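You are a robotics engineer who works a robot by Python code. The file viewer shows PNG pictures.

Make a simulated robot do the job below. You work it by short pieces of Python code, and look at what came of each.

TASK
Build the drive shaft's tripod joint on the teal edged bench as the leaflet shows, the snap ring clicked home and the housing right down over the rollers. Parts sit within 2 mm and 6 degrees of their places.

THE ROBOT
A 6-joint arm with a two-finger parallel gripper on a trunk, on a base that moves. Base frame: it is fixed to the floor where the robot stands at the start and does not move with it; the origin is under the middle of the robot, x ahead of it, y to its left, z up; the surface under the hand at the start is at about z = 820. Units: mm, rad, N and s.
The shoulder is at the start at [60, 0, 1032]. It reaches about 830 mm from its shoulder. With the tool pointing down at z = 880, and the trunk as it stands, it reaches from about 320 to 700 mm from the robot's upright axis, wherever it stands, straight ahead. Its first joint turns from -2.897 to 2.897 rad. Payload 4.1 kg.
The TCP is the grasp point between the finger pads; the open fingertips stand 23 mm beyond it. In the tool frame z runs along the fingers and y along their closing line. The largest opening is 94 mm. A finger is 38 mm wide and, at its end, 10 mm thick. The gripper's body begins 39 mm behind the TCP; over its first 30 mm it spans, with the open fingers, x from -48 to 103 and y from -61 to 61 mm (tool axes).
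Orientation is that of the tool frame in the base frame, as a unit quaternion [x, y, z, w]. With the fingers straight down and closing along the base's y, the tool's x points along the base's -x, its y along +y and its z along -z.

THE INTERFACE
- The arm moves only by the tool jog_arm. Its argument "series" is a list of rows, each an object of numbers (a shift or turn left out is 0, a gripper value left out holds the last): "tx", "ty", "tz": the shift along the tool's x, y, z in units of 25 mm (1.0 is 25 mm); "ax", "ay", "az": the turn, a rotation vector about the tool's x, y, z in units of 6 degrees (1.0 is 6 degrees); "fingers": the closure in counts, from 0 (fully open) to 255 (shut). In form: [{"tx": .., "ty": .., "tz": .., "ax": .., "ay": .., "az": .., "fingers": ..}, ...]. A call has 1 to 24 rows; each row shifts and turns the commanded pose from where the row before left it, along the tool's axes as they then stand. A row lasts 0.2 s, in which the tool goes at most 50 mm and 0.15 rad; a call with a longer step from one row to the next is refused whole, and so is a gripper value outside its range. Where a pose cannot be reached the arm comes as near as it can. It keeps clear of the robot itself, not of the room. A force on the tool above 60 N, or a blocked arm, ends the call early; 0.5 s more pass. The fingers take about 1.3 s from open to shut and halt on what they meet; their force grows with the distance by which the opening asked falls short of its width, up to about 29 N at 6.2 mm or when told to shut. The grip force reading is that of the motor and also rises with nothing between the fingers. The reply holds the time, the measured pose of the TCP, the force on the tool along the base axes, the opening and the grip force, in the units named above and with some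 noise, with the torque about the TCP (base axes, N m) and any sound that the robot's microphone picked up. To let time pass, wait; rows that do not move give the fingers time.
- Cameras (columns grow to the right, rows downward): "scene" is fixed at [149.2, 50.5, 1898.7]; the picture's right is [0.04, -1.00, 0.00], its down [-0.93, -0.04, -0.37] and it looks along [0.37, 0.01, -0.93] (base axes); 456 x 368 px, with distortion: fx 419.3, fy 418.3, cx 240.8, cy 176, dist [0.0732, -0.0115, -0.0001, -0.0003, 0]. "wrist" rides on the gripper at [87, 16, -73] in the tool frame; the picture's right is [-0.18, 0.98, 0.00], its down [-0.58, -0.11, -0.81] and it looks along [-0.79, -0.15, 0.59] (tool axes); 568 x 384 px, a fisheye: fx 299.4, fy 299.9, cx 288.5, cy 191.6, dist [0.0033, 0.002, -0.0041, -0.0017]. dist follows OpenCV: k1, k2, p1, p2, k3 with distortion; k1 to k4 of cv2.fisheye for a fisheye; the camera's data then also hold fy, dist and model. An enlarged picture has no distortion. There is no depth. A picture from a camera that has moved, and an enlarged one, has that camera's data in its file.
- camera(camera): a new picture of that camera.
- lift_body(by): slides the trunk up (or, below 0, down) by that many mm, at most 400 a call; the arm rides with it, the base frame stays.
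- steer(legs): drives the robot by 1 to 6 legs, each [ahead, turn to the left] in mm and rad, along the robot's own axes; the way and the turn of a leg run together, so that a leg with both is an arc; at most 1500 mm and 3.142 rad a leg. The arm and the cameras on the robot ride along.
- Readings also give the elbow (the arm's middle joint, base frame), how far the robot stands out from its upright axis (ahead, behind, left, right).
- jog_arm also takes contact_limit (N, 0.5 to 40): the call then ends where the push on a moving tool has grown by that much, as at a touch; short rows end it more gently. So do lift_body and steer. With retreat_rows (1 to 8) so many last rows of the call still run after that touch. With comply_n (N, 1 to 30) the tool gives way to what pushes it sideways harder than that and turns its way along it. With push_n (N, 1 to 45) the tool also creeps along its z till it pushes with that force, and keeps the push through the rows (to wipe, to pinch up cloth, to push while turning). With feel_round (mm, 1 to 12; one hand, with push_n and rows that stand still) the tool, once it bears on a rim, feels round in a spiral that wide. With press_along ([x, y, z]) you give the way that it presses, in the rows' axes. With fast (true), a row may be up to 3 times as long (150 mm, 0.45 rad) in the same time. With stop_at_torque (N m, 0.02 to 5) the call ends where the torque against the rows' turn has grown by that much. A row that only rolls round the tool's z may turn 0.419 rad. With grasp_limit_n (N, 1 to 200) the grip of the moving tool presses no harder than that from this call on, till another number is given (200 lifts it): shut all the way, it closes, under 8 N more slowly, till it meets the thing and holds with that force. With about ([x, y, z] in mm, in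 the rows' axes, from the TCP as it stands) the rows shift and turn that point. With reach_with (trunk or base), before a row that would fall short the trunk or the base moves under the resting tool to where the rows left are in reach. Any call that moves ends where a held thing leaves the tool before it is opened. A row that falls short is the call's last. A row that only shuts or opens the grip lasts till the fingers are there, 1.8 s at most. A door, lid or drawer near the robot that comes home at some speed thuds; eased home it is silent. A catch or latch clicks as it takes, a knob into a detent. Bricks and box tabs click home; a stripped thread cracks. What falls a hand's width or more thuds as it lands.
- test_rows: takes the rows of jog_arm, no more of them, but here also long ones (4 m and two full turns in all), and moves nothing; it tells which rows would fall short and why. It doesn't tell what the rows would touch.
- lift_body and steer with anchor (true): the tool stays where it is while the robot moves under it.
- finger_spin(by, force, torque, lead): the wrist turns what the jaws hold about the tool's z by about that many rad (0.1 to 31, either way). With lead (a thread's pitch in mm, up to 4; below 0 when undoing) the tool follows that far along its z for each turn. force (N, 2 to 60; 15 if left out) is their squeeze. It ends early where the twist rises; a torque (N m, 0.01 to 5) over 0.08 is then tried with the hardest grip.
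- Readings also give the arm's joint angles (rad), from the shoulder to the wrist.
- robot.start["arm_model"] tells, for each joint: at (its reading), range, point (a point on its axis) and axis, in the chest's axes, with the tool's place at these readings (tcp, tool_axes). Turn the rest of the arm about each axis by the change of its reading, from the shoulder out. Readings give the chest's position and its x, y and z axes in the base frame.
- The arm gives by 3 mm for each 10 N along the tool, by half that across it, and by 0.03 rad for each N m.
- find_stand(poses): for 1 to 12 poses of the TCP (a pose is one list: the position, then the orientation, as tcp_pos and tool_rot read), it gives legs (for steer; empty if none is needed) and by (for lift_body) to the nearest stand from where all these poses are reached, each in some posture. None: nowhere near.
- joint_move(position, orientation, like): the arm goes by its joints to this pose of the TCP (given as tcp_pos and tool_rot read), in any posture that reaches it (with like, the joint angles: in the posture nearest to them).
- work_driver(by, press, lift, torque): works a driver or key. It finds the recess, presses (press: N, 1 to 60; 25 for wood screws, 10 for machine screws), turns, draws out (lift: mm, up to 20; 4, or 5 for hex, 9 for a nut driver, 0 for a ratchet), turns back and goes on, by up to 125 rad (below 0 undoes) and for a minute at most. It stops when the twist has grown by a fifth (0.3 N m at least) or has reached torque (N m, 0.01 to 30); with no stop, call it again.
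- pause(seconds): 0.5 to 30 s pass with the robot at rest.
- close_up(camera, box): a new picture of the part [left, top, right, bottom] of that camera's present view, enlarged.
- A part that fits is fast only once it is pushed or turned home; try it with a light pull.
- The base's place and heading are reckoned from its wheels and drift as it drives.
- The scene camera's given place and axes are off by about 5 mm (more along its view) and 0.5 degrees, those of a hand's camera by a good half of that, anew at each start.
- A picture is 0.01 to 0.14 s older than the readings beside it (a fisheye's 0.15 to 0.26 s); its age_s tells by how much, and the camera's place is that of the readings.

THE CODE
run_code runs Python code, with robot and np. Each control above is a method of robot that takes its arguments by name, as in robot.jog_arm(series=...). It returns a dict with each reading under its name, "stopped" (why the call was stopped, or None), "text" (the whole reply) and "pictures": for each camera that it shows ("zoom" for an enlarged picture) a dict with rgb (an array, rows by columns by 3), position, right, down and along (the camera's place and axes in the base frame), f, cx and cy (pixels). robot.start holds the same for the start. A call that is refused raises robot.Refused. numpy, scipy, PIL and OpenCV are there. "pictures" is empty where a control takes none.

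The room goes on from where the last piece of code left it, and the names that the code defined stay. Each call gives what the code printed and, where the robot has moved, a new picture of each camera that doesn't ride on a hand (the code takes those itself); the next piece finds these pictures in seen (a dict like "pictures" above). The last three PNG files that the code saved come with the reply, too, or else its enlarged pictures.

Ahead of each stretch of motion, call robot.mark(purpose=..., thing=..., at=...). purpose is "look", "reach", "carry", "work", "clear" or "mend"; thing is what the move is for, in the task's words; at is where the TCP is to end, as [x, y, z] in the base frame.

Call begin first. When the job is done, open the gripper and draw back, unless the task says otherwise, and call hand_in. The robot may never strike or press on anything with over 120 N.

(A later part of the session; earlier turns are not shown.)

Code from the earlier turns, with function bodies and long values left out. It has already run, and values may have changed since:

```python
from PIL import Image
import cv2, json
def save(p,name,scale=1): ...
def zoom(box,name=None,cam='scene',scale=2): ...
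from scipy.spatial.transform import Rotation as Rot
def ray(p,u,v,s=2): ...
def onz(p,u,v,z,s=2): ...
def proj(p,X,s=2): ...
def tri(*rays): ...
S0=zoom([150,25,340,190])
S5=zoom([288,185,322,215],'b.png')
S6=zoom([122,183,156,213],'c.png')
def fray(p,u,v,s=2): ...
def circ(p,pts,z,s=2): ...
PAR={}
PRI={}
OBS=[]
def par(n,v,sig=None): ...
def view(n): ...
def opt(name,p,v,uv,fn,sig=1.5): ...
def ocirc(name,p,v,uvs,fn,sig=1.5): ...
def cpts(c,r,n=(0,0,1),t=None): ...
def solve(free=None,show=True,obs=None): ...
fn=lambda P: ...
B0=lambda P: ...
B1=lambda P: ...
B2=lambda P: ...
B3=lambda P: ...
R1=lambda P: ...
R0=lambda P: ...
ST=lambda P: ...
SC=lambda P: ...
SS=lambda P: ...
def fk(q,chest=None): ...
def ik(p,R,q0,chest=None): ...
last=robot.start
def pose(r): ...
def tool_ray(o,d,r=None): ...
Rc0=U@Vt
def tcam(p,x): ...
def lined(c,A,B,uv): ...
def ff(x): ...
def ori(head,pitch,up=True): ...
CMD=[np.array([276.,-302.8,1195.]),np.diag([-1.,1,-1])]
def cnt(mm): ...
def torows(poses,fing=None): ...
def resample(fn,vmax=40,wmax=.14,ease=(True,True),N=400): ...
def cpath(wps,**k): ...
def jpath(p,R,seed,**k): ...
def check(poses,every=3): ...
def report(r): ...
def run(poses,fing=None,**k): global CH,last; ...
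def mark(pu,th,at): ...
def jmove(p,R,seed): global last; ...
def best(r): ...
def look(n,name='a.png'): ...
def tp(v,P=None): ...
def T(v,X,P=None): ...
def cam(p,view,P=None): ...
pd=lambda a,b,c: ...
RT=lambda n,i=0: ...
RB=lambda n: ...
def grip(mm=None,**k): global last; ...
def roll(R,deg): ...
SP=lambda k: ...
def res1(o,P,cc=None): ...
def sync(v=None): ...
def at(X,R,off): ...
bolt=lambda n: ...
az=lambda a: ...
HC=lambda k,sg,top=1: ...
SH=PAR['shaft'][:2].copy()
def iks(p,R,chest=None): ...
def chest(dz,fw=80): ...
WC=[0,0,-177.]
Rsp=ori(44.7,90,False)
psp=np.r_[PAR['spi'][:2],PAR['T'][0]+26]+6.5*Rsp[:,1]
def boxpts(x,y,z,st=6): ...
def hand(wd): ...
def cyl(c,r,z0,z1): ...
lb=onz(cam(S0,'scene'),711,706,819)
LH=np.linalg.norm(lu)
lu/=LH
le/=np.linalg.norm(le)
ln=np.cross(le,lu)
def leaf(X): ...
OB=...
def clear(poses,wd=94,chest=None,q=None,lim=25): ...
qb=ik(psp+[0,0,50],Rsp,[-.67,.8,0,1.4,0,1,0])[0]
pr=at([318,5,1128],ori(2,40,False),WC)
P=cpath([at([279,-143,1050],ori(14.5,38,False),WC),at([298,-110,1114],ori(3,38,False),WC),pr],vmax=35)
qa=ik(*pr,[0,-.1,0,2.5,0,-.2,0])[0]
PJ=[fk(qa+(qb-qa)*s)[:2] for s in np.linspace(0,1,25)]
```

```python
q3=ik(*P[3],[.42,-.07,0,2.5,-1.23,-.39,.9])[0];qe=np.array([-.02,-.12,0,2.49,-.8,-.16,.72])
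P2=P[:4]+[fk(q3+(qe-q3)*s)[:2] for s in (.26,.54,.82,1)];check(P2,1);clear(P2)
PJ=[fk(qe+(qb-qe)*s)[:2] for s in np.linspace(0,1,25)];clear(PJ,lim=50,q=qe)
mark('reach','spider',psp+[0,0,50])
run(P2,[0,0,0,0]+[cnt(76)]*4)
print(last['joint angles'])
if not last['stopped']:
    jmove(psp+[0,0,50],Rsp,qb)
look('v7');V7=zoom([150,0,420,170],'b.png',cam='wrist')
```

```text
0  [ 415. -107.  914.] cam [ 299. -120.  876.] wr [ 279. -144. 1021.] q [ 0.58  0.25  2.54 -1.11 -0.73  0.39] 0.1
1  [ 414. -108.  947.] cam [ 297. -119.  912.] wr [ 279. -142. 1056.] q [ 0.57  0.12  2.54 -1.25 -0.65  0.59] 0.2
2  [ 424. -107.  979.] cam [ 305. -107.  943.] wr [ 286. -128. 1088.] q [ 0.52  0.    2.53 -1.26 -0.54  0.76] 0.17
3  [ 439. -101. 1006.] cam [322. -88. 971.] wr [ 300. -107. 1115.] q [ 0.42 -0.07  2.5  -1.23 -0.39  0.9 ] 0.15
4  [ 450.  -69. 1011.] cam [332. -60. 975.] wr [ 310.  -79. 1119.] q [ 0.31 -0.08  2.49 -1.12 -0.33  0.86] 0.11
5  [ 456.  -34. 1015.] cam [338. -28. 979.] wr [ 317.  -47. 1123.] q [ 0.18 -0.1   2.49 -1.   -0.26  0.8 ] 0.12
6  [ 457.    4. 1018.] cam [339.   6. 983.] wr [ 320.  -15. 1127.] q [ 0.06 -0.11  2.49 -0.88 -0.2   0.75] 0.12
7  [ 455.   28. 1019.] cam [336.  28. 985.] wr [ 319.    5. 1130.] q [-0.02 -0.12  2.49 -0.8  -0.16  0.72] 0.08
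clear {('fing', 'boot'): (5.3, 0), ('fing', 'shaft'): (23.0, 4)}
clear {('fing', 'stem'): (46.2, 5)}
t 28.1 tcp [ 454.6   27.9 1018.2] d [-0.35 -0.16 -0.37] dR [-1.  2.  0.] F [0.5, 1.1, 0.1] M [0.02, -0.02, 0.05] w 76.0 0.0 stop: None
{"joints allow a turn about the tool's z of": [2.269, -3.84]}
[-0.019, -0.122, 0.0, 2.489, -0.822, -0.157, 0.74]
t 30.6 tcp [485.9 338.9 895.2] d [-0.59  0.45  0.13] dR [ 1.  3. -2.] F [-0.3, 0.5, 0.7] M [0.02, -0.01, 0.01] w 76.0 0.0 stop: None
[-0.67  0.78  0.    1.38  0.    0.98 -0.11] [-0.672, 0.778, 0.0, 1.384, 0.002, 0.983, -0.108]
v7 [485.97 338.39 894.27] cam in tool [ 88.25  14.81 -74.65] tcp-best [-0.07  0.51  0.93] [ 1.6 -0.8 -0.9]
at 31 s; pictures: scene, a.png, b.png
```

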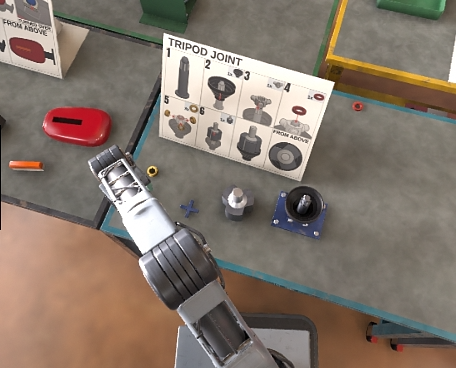

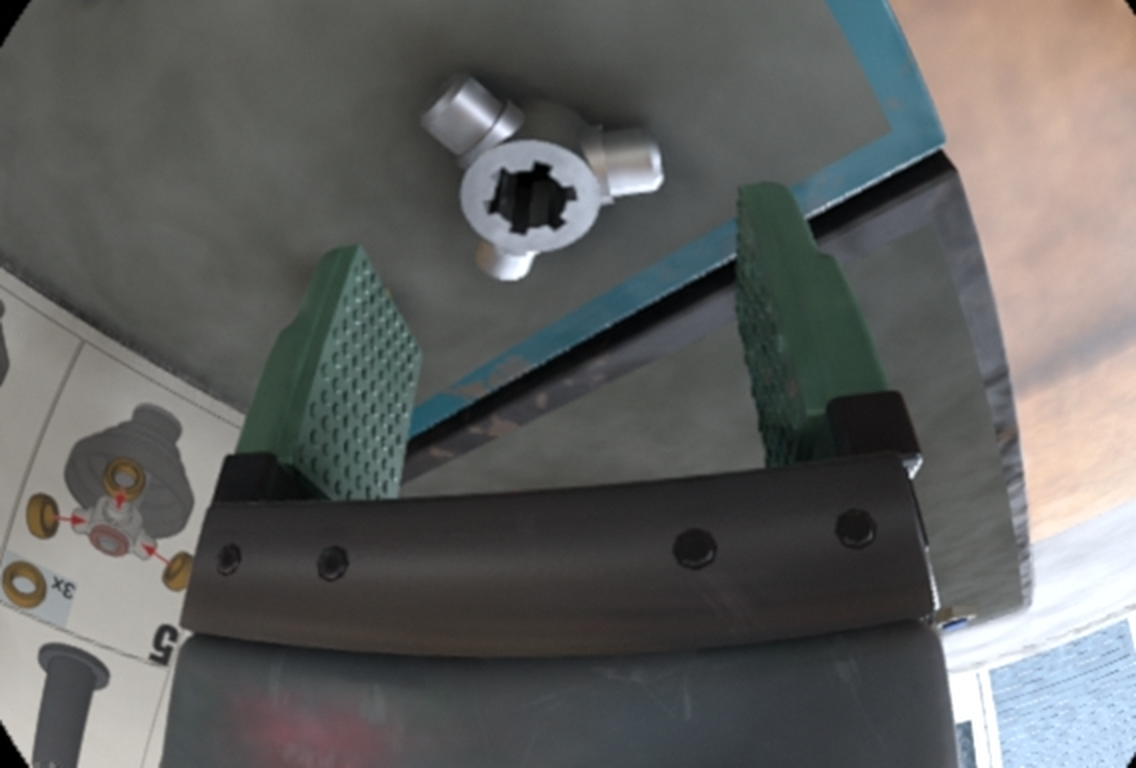

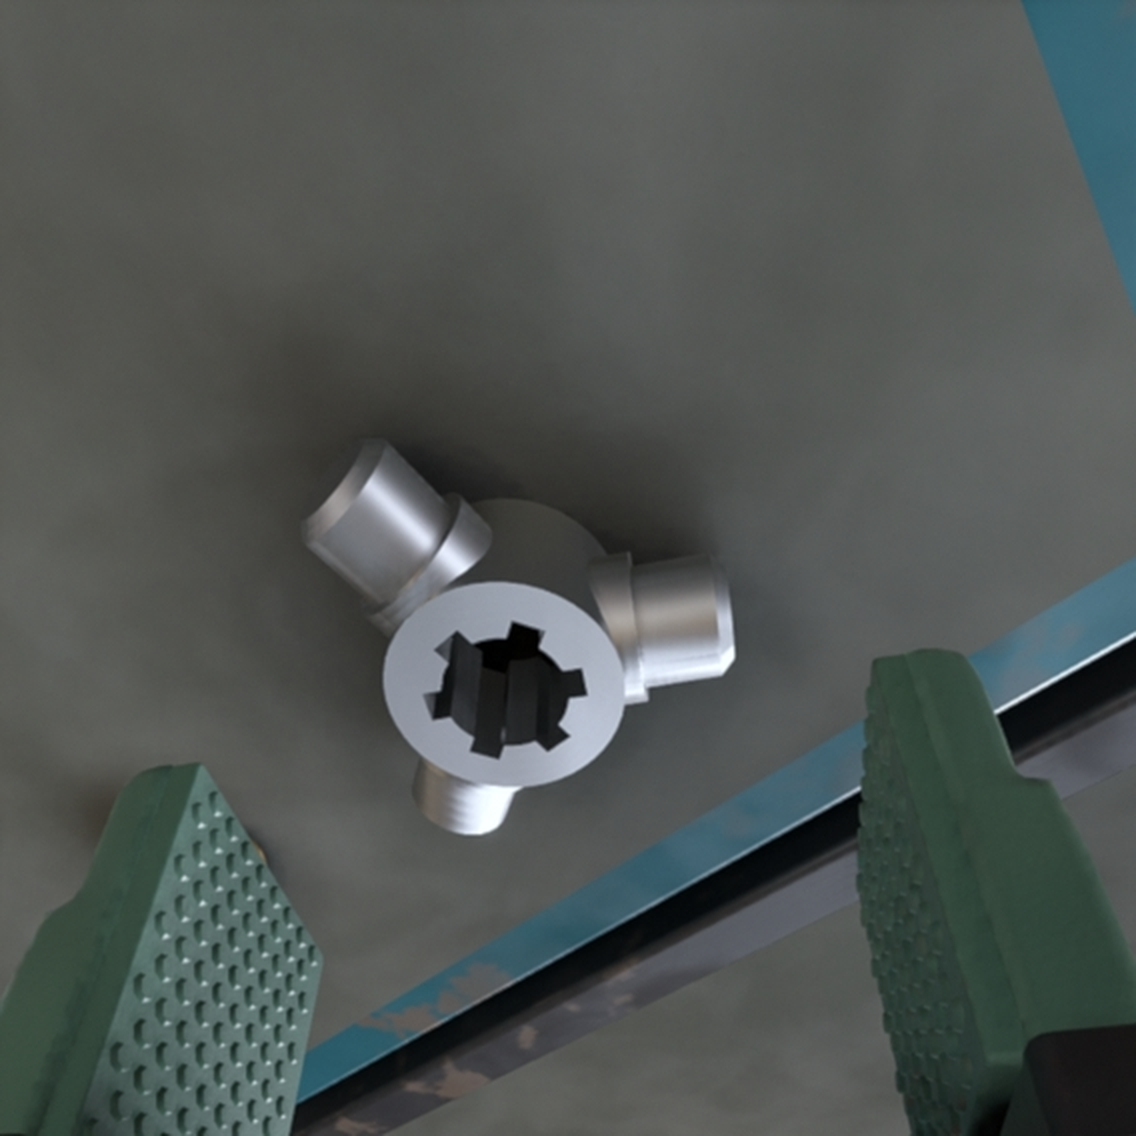

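```python
del PRI['spih']
ocirc('spi',V7,'v7',[(384,680),(497,582),(624,690),(515,787)],lambda P:(np.r_[P['spi'][:2],P['T']+P['spih']],P['spi'][2]),1.5)
ocirc('spib',V7,'v7',[(500,498),(560,511),(600,544)],lambda P:(np.r_[P['spi'][:2],P['T']],P['spi'][2]),1.5)
par('slot',[14.7,12])
SL=lambda k:(lambda P:np.r_[P['spi'][:2],P['T']+P['spih']]+P['slot'][1]*az(P['slot'][0]+60*k))
for uv,k in (((585,682),2),((529,626),3),((445,640),4),((429,708),5),((485,754),0),((558,743),1)):opt('slot',V7,'v7',uv,SL(k))
for uv,k in zip([(434,275),(538,307),(552,411),(464,484),(361,449),(346,347)],(0,5,4,3,2,1)):opt('slot',S6,'scene',uv,SL(k),2)
par('trun',[21,10.3,32.3,8.4,11.5])
TR=lambda k,i:(lambda P:(np.r_[P['spi'][:2],P['T']+P['trun'][4]]+P['trun'][i]*az(P['slot'][0]+120*k),P['trun'][i+1],az(P['slot'][0]+120*k)))
ocirc('tr',V7,'v7',[(630,552),(636,620),(648,699)],TR(1,0));ocirc('tr',V7,'v7',[(709,555),(717,615),(724,675)],TR(1,2))
ocirc('tr',V7,'v7',[(459,500),(440,550),(400,596),(372,617)],TR(2,0));ocirc('tr',V7,'v7',[(385,443),(360,490),(308,542)],TR(2,2))
ocirc('tr',S6,'scene',[(349,250),(440,203),(540,218)],TR(0,0),3);ocirc('tr',S6,'scene',[(352,152),(435,113),(511,129)],TR(0,2),3)
solve(show=['scene','wrist','T','shaft','spi','spih','slot','trun','v7','rA','rB'])
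def overlay(p,v,items,name='a.png',gain=1):
    im=np.array(Image.fromarray(p['rgb']).resize((p['rgb'].shape[1]*2,p['rgb'].shape[0]*2),Image.LANCZOS));c=cam(p,v)
    if gain!=1: im=(255*(im/255.)**(1/gain)).astype(np.uint8)
    for it in items:
        for u,x in proj(c,cpts(*it)[::3] if isinstance(it,tuple) else np.atleast_2d(it)):cv2.circle(im,(int(u*16),int(x*16)),20,(0,255,0),-1,cv2.LINE_AA,4)
    Image.fromarray(im).save(name)
V7b=zoom([200,25,345,150],cam='wrist');overlay(V7b,'v7',[TR(k,i)(PAR) for k in range(3) for i in (0,2)],gain=1.6)
Z=zoom([238,90,276,125],'b.png')
```

```text
scene [ 1.09  4.75 -0.84 -1.16 -0.86  0.07] +- [1.3  1.5  0.98 1.35 1.13 0.97]
wrist [ 87.07  20.08 -70.02  -3.16   3.07  -1.64] +- [0.32 0.19 0.47 1.16 1.1  1.1 ]
T [819.18] +- [0.45]
shaft [466.92 -93.31 962.37] +- [0.37 0.27 0.48]
rA [575.39 309.26] +- [0.69 0.66]
rB [411.87 263.39] +- [0.66 0.65]
spi [491.18 333.26  17.58] +- [0.5  0.49 0.1 ]
spih [22.16] +- [0.35]
v7 [-0.11  0.17  0.08  0.15  0.02  0.04] +- [0.45 0.45 0.45 1.48 1.48 1.47]
slot [14.92 11.86] +- [0.22 0.07]
trun [20.23 10.51 31.78  8.49 11.28] +- [0.13 0.15 0.15 0.17 0.42]
bad [('B0', 'scene', 3.4), ('B1', 'scene', 2.3), ('padS', 'scene', 2.4), ('B2', 'v1', 2.2), ('spl', 'scene', 2.5), ('hc', 'v5', 3.5)]
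at 31 s; pictures: a.png, b.png
```

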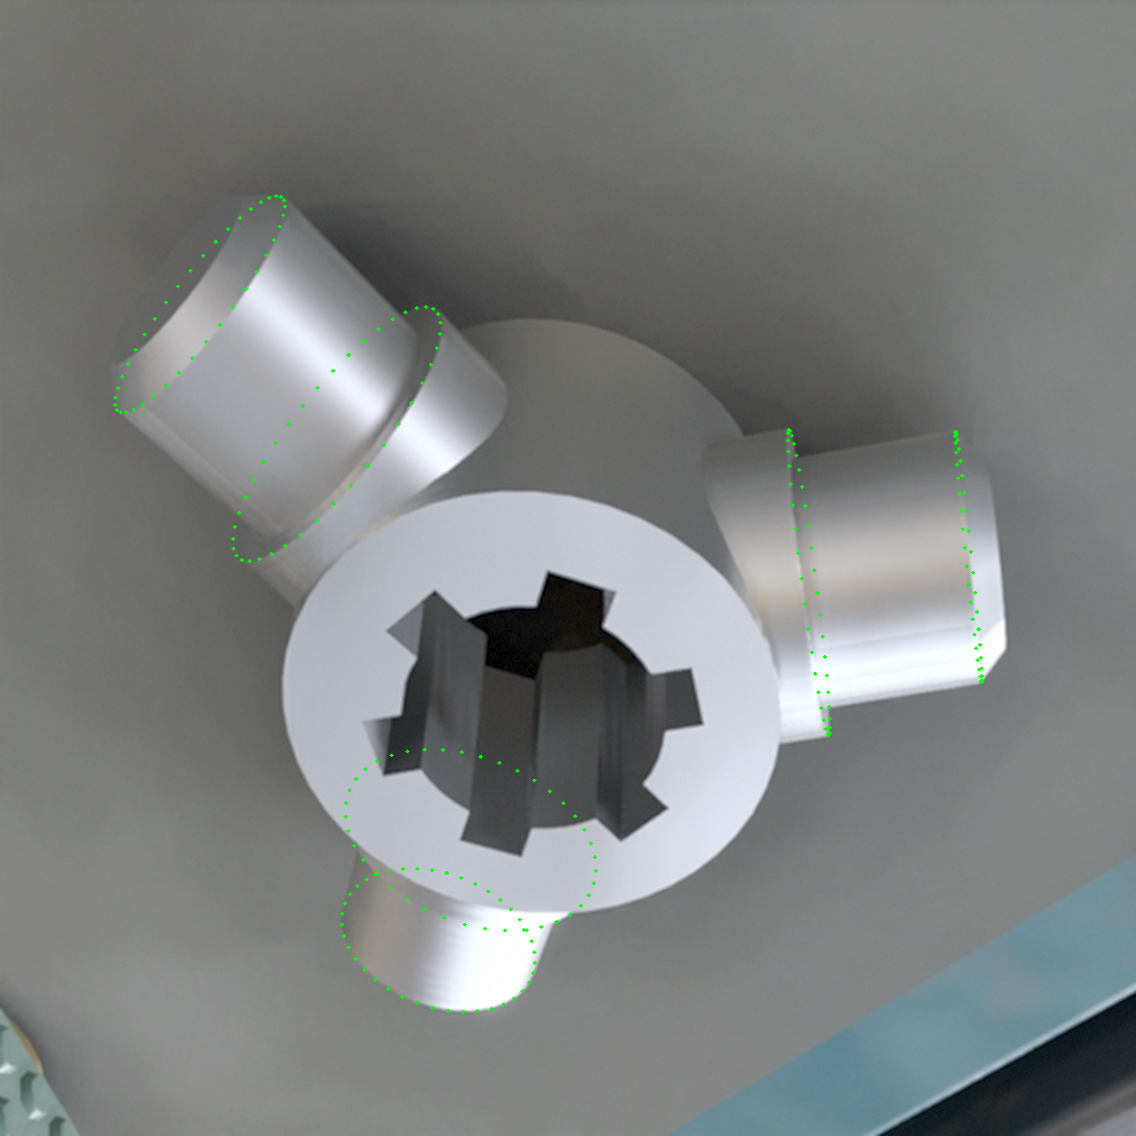

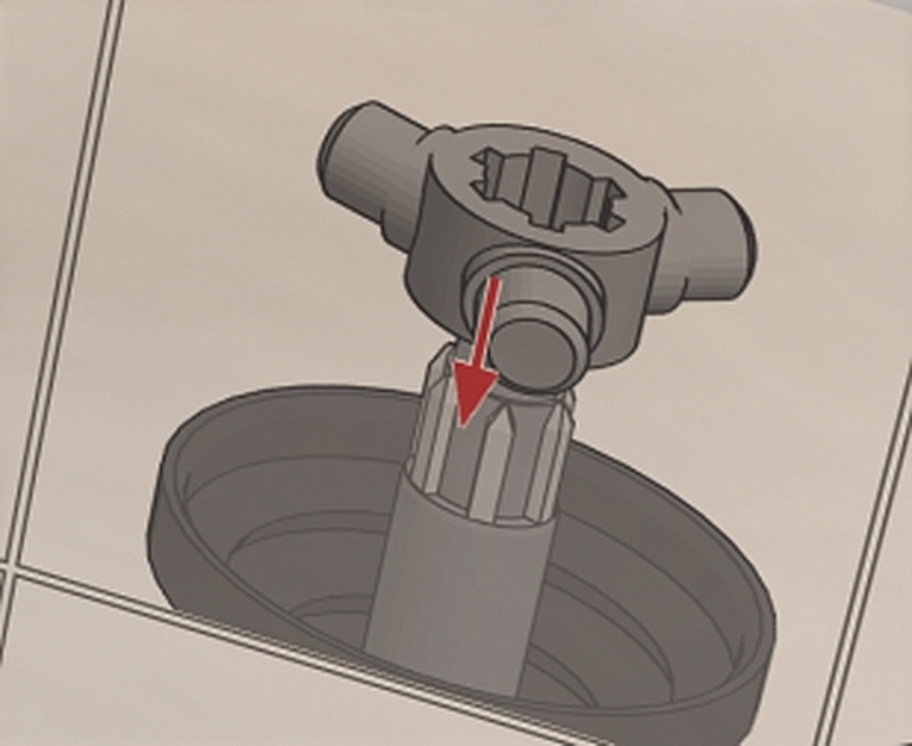

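```python
sync('v7')
Rsp=ori(44.9,90,False);psp=np.r_[PAR['spi'][:2],PAR['T'][0]+26]+6.5*Rsp[:,1]
mark('reach','spider',psp)
run(cpath([(psp,Rsp)],vmax=14),cnt(68))
grip()
print(best(last)[0]-psp)
if 50<last['width']<57 and not last['stopped']:
    sync();Rs2=ori(-15.2,90,False);so=np.array([0,-6.5,26.])
    tg=at(np.r_[SH,972],Rs2,so);mark('carry','spider',tg[0])
    P=cpath([(psp+[0,-2,45],Rsp),([480,230,990],ori(28,90,False)),([470,30,1022],ori(-1,90,False)),(tg[0]+[0,12,18],ori(-14,90,False)),tg],vmax=42);clear(P,55)
    run(P)
look('v8');V8=zoom([160,0,400,230],'b.png',cam='wrist');Z=zoom([275,160,345,235],'c.png')
```

```text
t 32.1 tcp [487.7 337.9 844.8] d [ 1.11  0.04 -0.38] dR [ 2. -6.  0.] F [-0.4, -0.5, -0.6] M [0.03, 0.0, 0.01] w 67.7 0.1 stop: None
{"joints allow a turn about the tool's z of": [3.142, -2.793]}
t 33.3 tcp [487.7 337.6 844.6] d [ 1.11 -0.26 -0.58] dR [ 4. -5.  0.] F [0.0, -0.4, 0.7] M [0.03, 0.05, -0.04] w 53.9 28.7 stop: None
{'mean force': [-0.25, 0.24, 0.34], "joints allow a turn about the tool's z of": [3.142, -2.793]}
[ 1.32 -1.17 -0.27]
clear {('fing', 'table'): (23.2, 0), ('fing', 'shaft'): (15.4, 13)}
t 36.5 tcp [470.3 -85.4 998.3] d [1.72 1.53 0.3 ] dR [2. 2. 2.] F [-0.2, 0.0, -3.0] M [0.03, 0.01, 0.0] w 53.9 28.6 stop: None
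{"joints allow a turn about the tool's z of": [2.793, -2.967]}
v8 [469.91 -85.87 998.43] cam in tool [ 87.76  15.32 -74.95] tcp-best [ 0.39  0.47 -0.13] [0.4 1.  0.1]
at 37 s; pictures: scene, a.png, b.png, c.png
```

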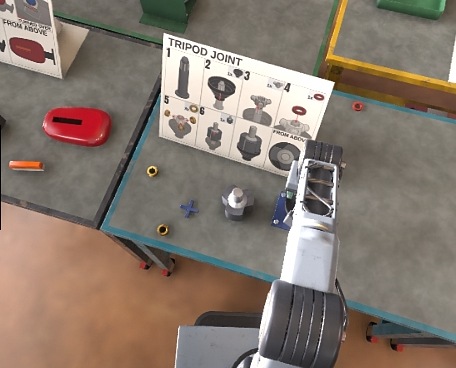

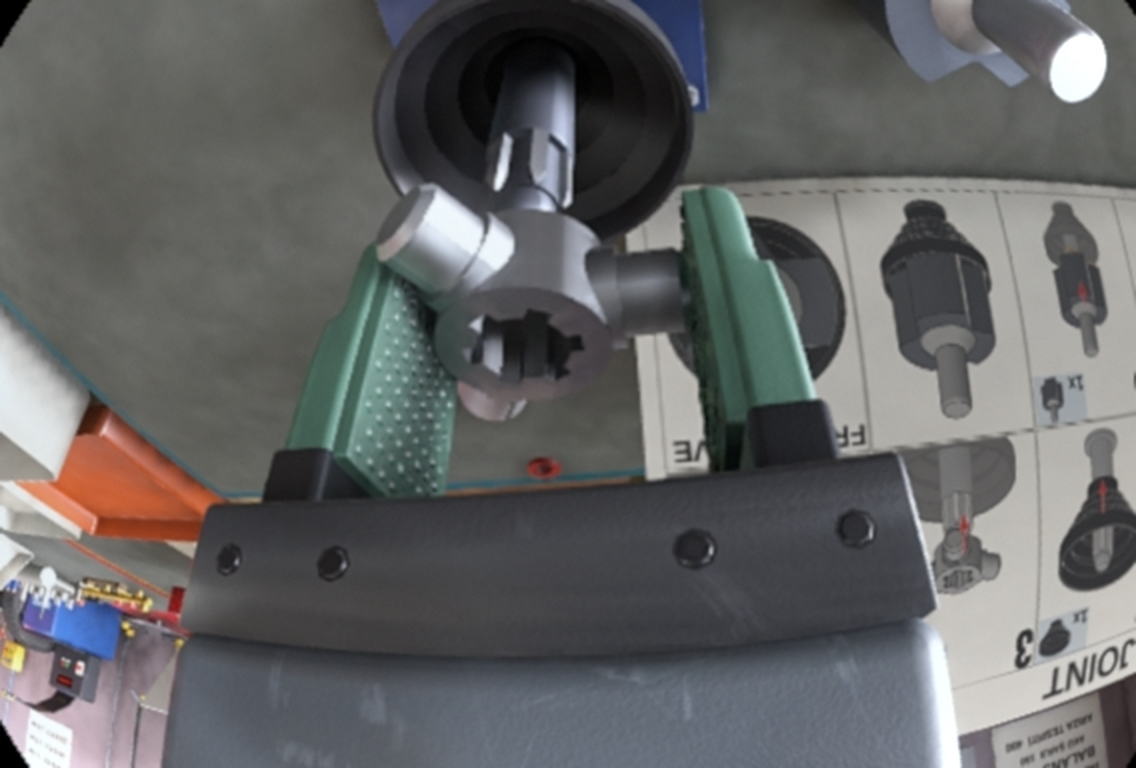

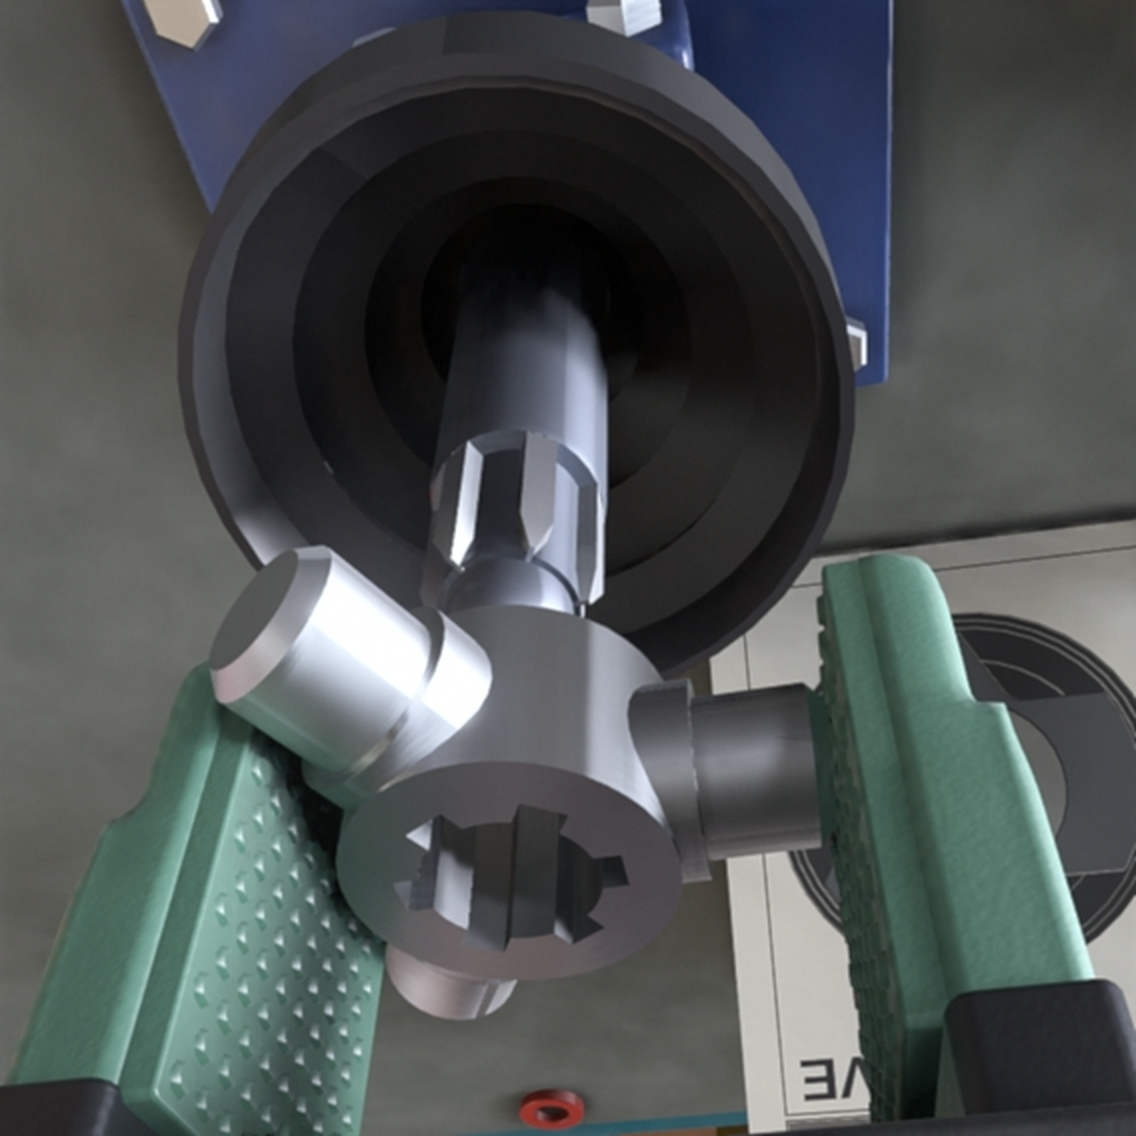

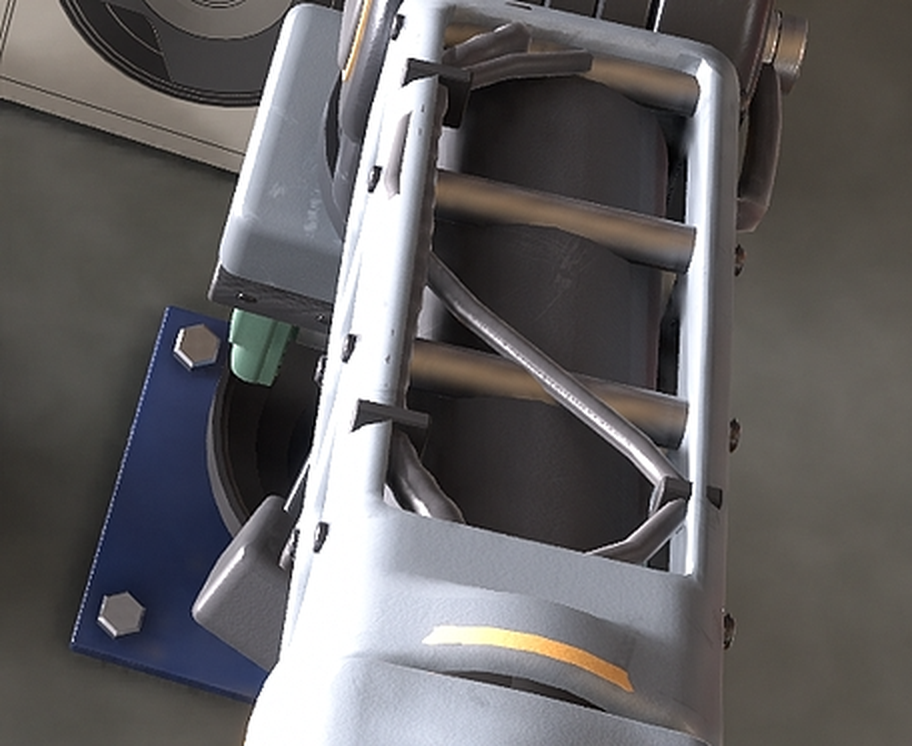

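```python
par('sph',[0,-6.5,3.7,0,0,0],[1,1,.7,.01,.01,.05])
def spR(P): return Rot.from_rotvec(P['sph'][3:]).as_matrix()
for uv,k in zip([(625,870),(543,810),(424,827),(401,896),(486,945),(590,935)],range(6)):
    opt('sph',V8,'tool',uv,lambda P,k=k:P['sph'][:3]+spR(P)@(P['slot'][1]*az(90-60*k)),2)
ocirc('sph',V8,'tool',[(337,870),(490,762),(682,880),(520,978)],lambda P:(P['sph'][:3],P['spi'][2],spR(P)[:,2]))
ocirc('sph',V8,'tool',[(500,605),(585,620),(650,665)],lambda P:(P['sph'][:3]+spR(P)[:,2]*P['spih'],P['spi'][2],spR(P)[:,2]))
ocirc('SS',V8,'v8',[(433,490),(468,441),(520,430),(570,447),(600,484)],SS)
for uv,k in (((532,551),3),((457,563),4),((589,603),2)):opt('spl',V8,'v8',uv,lambda P,k=k:SP(k)(P)+(11.3-P['spl'][1])*az(P['spl'][0]+60*k),3)
opt('ring',V8,'v8',(551,1112),lambda P:R1(P)[0],2)
par('bo',np.r_[SH,920],[1,1,2]);ocirc('bo',V8,'v8',[(178,365),(500,54),(855,405),(770,610),(230,545)],lambda P:(P['bo'],P['bootd'][0]),2)
solve(show=['wrist','T','shaft','shaftd','spl','sph','v8','bo'])
bot=PAR['sph'][:3]+spR(PAR)[:,2]*PAR['spih'];print(T('v8',bot)-PAR['shaft'],T('v8',PAR['sph'][:3])-PAR['shaft'])
d=tp('v8')[1]@spR(PAR)@[0,1,0];print(np.degrees(np.arctan2(d[1],d[0])))
```

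```text
wrist [ 87.38  20.03 -70.4   -4.06   4.09  -1.89] +- [0.3  0.19 0.4  1.2  1.08 1.1 ]
T [819.27] +- [0.42]
shaft [466.66 -93.22 962.34] +- [0.3  0.25 0.46]
shaftd [  6.5   17.92  40.42  11.73 113.46] +- [0.1  0.09 0.36 0.09 0.41]
spl [ 12.28  10.23 135.54] +- [0.91 0.16 0.47]
v8 [ 0.05 -0.15  1.2   0.46 -1.68  2.28] +- [0.35 0.31 0.68 1.48 1.67 1.92]
sph [-0.45 -6.5   3.9  -0.    0.01 -0.02] +- [0.41 0.16 0.41 0.01 0.01 0.01]
bo [466.75 -94.05 918.47] +- [0.45 0.37 0.84]
bad [('B0', 'scene', 3.5), ('B1', 'scene', 2.3), ('padS', 'scene', 2.0), ('B2', 'v1', 2.2), ('spl', 'scene', 3.0), ('hc', 'v5', 3.6), ('spl', 'v8', 27.7), ('spl', 'v8', 21.6), ('spl', 'v8', 19.8), ('ring', 'v8', 2.2)]
[ 1.91  0.94 11.23] [ 2.06  0.82 33.37]
75.97558341281578
at 37 s; pictures: none, as the robot has not moved
```

```python
OBS[:]=[o for o in OBS if not(o[0]=='spl' and o[3]=='v8')]
for uv,k in (((532,551),2),((457,563),3),((589,603),1)):opt('spl',V8,'v8',uv,lambda P,k=k:SP(k)(P)+(11.3-P['spl'][1])*az(P['spl'][0]+60*k),3)
solve(show=['wrist','T','shaft','shaftd','spl','sph','v8','bo'])
bot=PAR['sph'][:3]+spR(PAR)[:,2]*PAR['spih'];print(T('v8',bot)-PAR['shaft'])
SH=PAR['shaft'][:2].copy();zsh=PAR['T'][0]+PAR['shaftd'][4];print(zsh)
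sync('v8');Rs2=ori(-16,90,False)
mark('carry','spider',at(np.r_[SH,zsh],Rs2,bot)[0])
P=cpath([at(np.r_[SH,967],Rs2,bot),at(np.r_[SH,zsh+4],Rs2,bot)],vmax=3.5,ease=(True,False))+[at(np.r_[SH,zsh+z],Rs2,bot) for z in (2.5,1.2,0,-1,-2)]
run(P,contact_limit=5)
look('v9',None);V9=zoom([160,0,400,230],'b.png',cam='wrist');print(T('v9',bot))
```

```text
wrist [ 87.35  20.1  -70.48  -4.29   3.51  -1.58] +- [0.3  0.19 0.4  1.22 1.08 1.09]
T [819.35] +- [0.42]
shaft [466.63 -93.28 962.44] +- [0.3  0.24 0.47]
shaftd [  6.5   17.91  40.41  11.79 113.57] +- [0.11 0.09 0.36 0.09 0.41]
spl [ 15.09  10.29 135.87] +- [0.76 0.16 0.45]
v8 [ 0.22  0.07  0.84 -0.1  -1.62  1.57] +- [0.34 0.29 0.58 1.45 1.65 1.69]
sph [-0.5  -6.5   3.82 -0.    0.01 -0.02] +- [0.41 0.16 0.41 0.01 0.01 0.01]
bo [466.92 -93.88 918.27] +- [0.45 0.36 0.8 ]
bad [('B0', 'scene', 3.5), ('B1', 'scene', 2.3), ('B2', 'v1', 2.2), ('spl', 'scene', 2.5), ('hc', 'v5', 3.6), ('ring', 'v8', 2.4), ('spl', 'v8', 2.1), ('spl', 'v8', 4.9), ('spl', 'v8', 4.0)]
[ 2.15  1.18 10.85]
932.9160943648537
t 38.8 tcp [467.6 -87.  978.9] d [-0.52 -0.04 22.02] dR [-7.  7.  2.] F [0.9, 0.2, -1.1] M [0.04, 0.0, -0.02] w 53.9 28.5 stop: stopped in row 9: the force on the tool changed by as much as was asked; the commanded pose now lies on the row's line, as far along as the tool got
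{"joints allow a turn about the tool's z of": [2.793, -2.967], 'stopped in row 9': "the force on the tool changed by as much as was asked; the commanded pose now lies on the row's line, as far along as the tool got"}
v9 [467.82 -87.35 979.55] cam in tool [ 87.6   16.5  -74.87] tcp-best [-0.22  0.35 -0.65] [-0.1 -0.   2.4]
[466.15 -93.85 953.64]
at 39 s; pictures: scene, b.png
```

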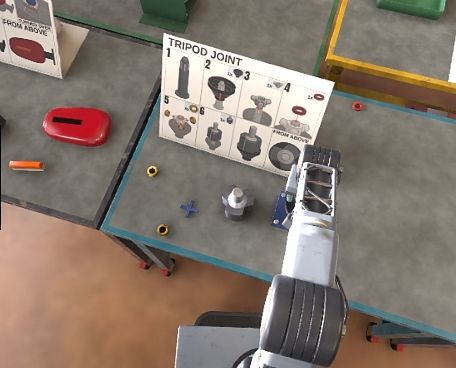

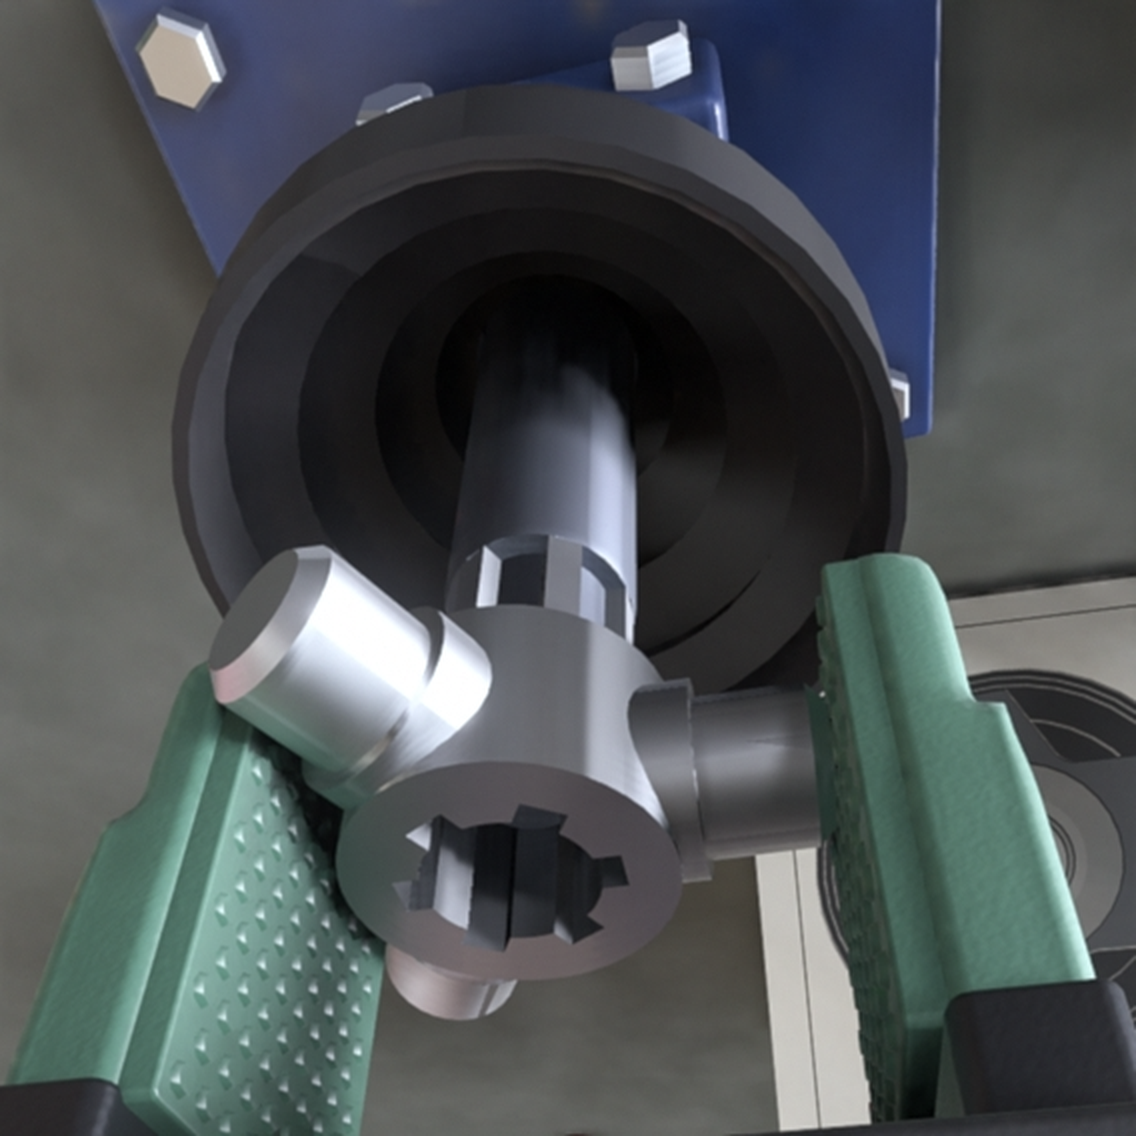

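```python
ocirc('SS',V9,'v9',[(448,606),(485,546),(548,535),(582,545),(626,585)],SS)
opt('b_nr',V9,'v9',(176,66),bolt('b_nr'),2)
ocirc('bo',V9,'v9',[(172,460),(525,135),(907,480),(205,590)],lambda P:(P['bo'],P['bootd'][0]),2)
solve(show=['wrist','shaft','v9','v8','sph'])
bot=PAR['sph'][:3]+spR(PAR)[:,2]*PAR['spih'];print(T('v9',bot)-PAR['shaft'],T('v9',PAR['sph'][:3])-PAR['shaft'])
d=tp('v9')[1]@spR(PAR)@[0,1,0];print(np.degrees(np.arctan2(d[1],d[0])))
V9b=zoom([235,65,320,135],cam='wrist');overlay(V9b,'v9',[SS(PAR)]+[SS(PAR)[0]+11.5*az(15+60*k)+[0,0,z] for k in range(1,5) for z in (0,4,8,12)],gain=1.4)
```

```text
wrist [ 87.32  20.09 -70.41  -3.97   3.45  -1.65] +- [0.3  0.19 0.38 1.14 1.06 1.07]
shaft [466.72 -93.24 962.4 ] +- [0.28 0.23 0.46]
v8 [-0.02  0.35  1.59  0.1  -1.37  1.55] +- [0.3  0.28 0.56 1.44 1.56 1.69]
sph [-0.49 -6.51  3.9  -0.    0.01 -0.02] +- [0.4  0.16 0.41 0.01 0.01 0.01]
v9 [ 0.09 -0.62 -0.19 -0.2   0.3  -0.12] +- [0.3  0.28 0.4  1.4  1.42 1.47]
bad [('B0', 'scene', 3.4), ('B1', 'scene', 2.4), ('padS', 'scene', 2.0), ('B2', 'v1', 2.2), ('spl', 'scene', 2.5), ('hc', 'v5', 3.5), ('ring', 'v8', 2.5), ('spl', 'v8', 2.3), ('spl', 'v8', 4.7), ('spl', 'v8', 3.9)]
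[-0.52 -1.24 -9.02] [-0.17 -1.15 13.11]
74.86294879206778
at 39 s; pictures: a.png
```

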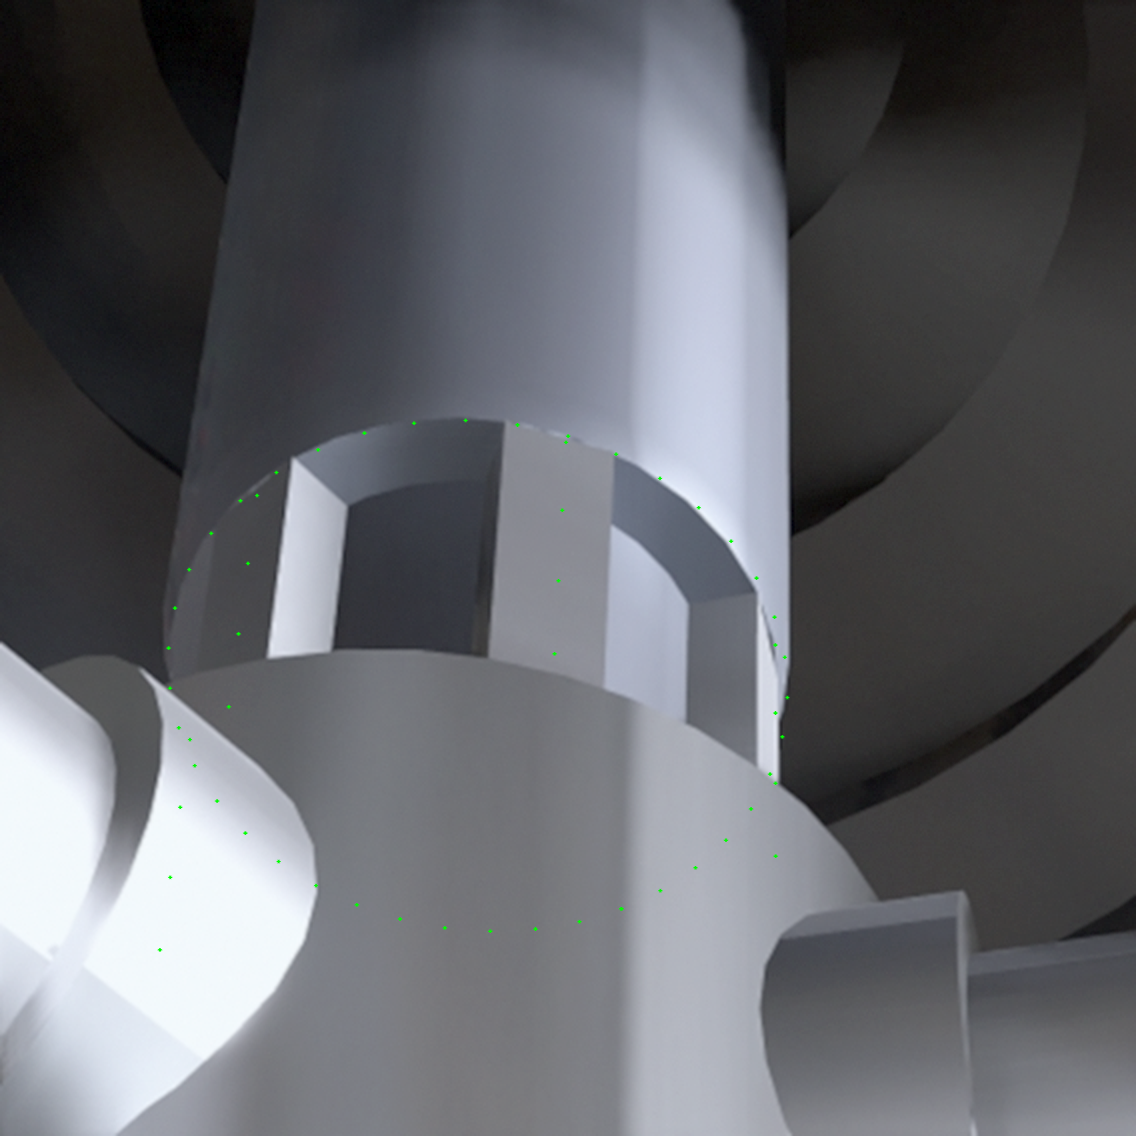

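```python
p=tp('v9')[0];CMD[:]=p,Rs2;zb=T('v9',bot)[2]
tgt=lambda z:(p+[.35,.9,z-zb],Rs2)
P=[tgt(z) for z in [zb-.3,zb-1.5,zb-3.5,zb-6,zb-9,zb-12.5,zsh+5,zsh+2.5,zsh+1,zsh-.2,zsh-1.4,zsh-2.6]]
run(P,contact_limit=9)
look('v10',None);V10=zoom([160,0,400,230],'b.png',cam='wrist');print(T('v10',bot))
```

```text
t 40.3 tcp [467.8 -86.4 978.9] d [-0.46  0.67 22.61] dR [-6. -1.  2.] F [-0.5, 0.5, -2.8] M [0.0, 0.01, 0.01] w 53.9 28.9 stop: stopped in row 5: the force on the tool changed by as much as was asked; the commanded pose now lies on the row's line, as far along as the tool got
{"joints allow a turn about the tool's z of": [2.793, -2.967], 'stopped in row 5': "the force on the tool changed by as much as was asked; the commanded pose now lies on the row's line, as far along as the tool got"}
v10 [468.1  -86.62 979.88] cam in tool [ 87.68  15.45 -75.36] tcp-best [-0.3   0.22 -0.98] [1.9 0.4 0.9]
[466.64 -93.15 953.9 ]
at 40 s; pictures: scene, b.png
```

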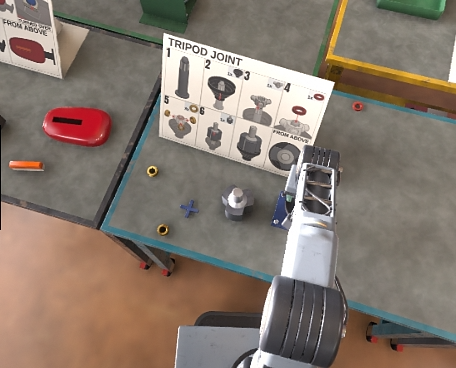

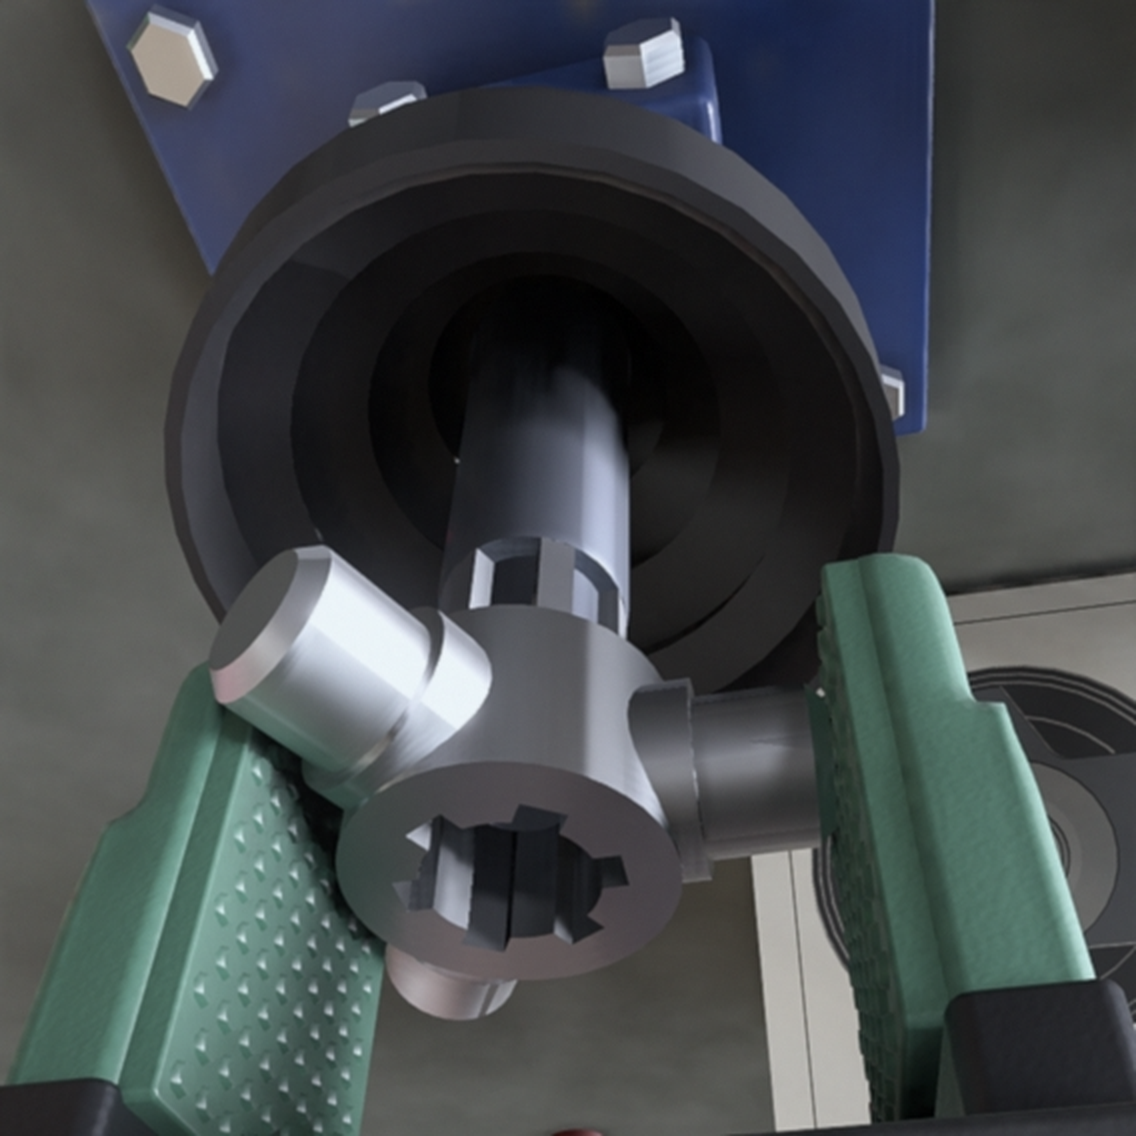

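```python
Va=zoom([235,65,320,135],cam='wrist');overlay(Va,'v10',[],'a.png',gain=1.4)
Vb=zoom([212,135,312,207],cam='wrist');overlay(Vb,'v10',[],'b.png',gain=1.4)
c=cam(V7b,'v7');zt=PAR['T'][0]+PAR['spih'][0]
for a,b in [((548,571),(615,592)),((691,668),(704,723)),((668,808),(621,841)),((522,857),(461,840)),((384,776),(363,722)),((386,630),(435,591))]:
    A,B=onz(c,*a,zt),onz(c,*b,zt);m=(A+B)[:2]/2-PAR['spi'][:2];print(np.linalg.norm(A-B).round(2),np.linalg.norm(m).round(2),np.degrees(np.arctan2(m[1],m[0])).round(1))
overlay(S5,'scene',[SS(PAR)[0]+11.5*az(15+60*k)+[0,0,z] for k in range(6) for z in (18,22)],'c.png',gain=1.3)
```

```text
4.68 11.8 -165.3
4.63 11.9 134.7
4.72 11.94 74.5
4.78 11.99 15.3
4.77 11.92 -44.5
4.71 11.85 -104.8
at 40 s; pictures: a.png, b.png, c.png
```

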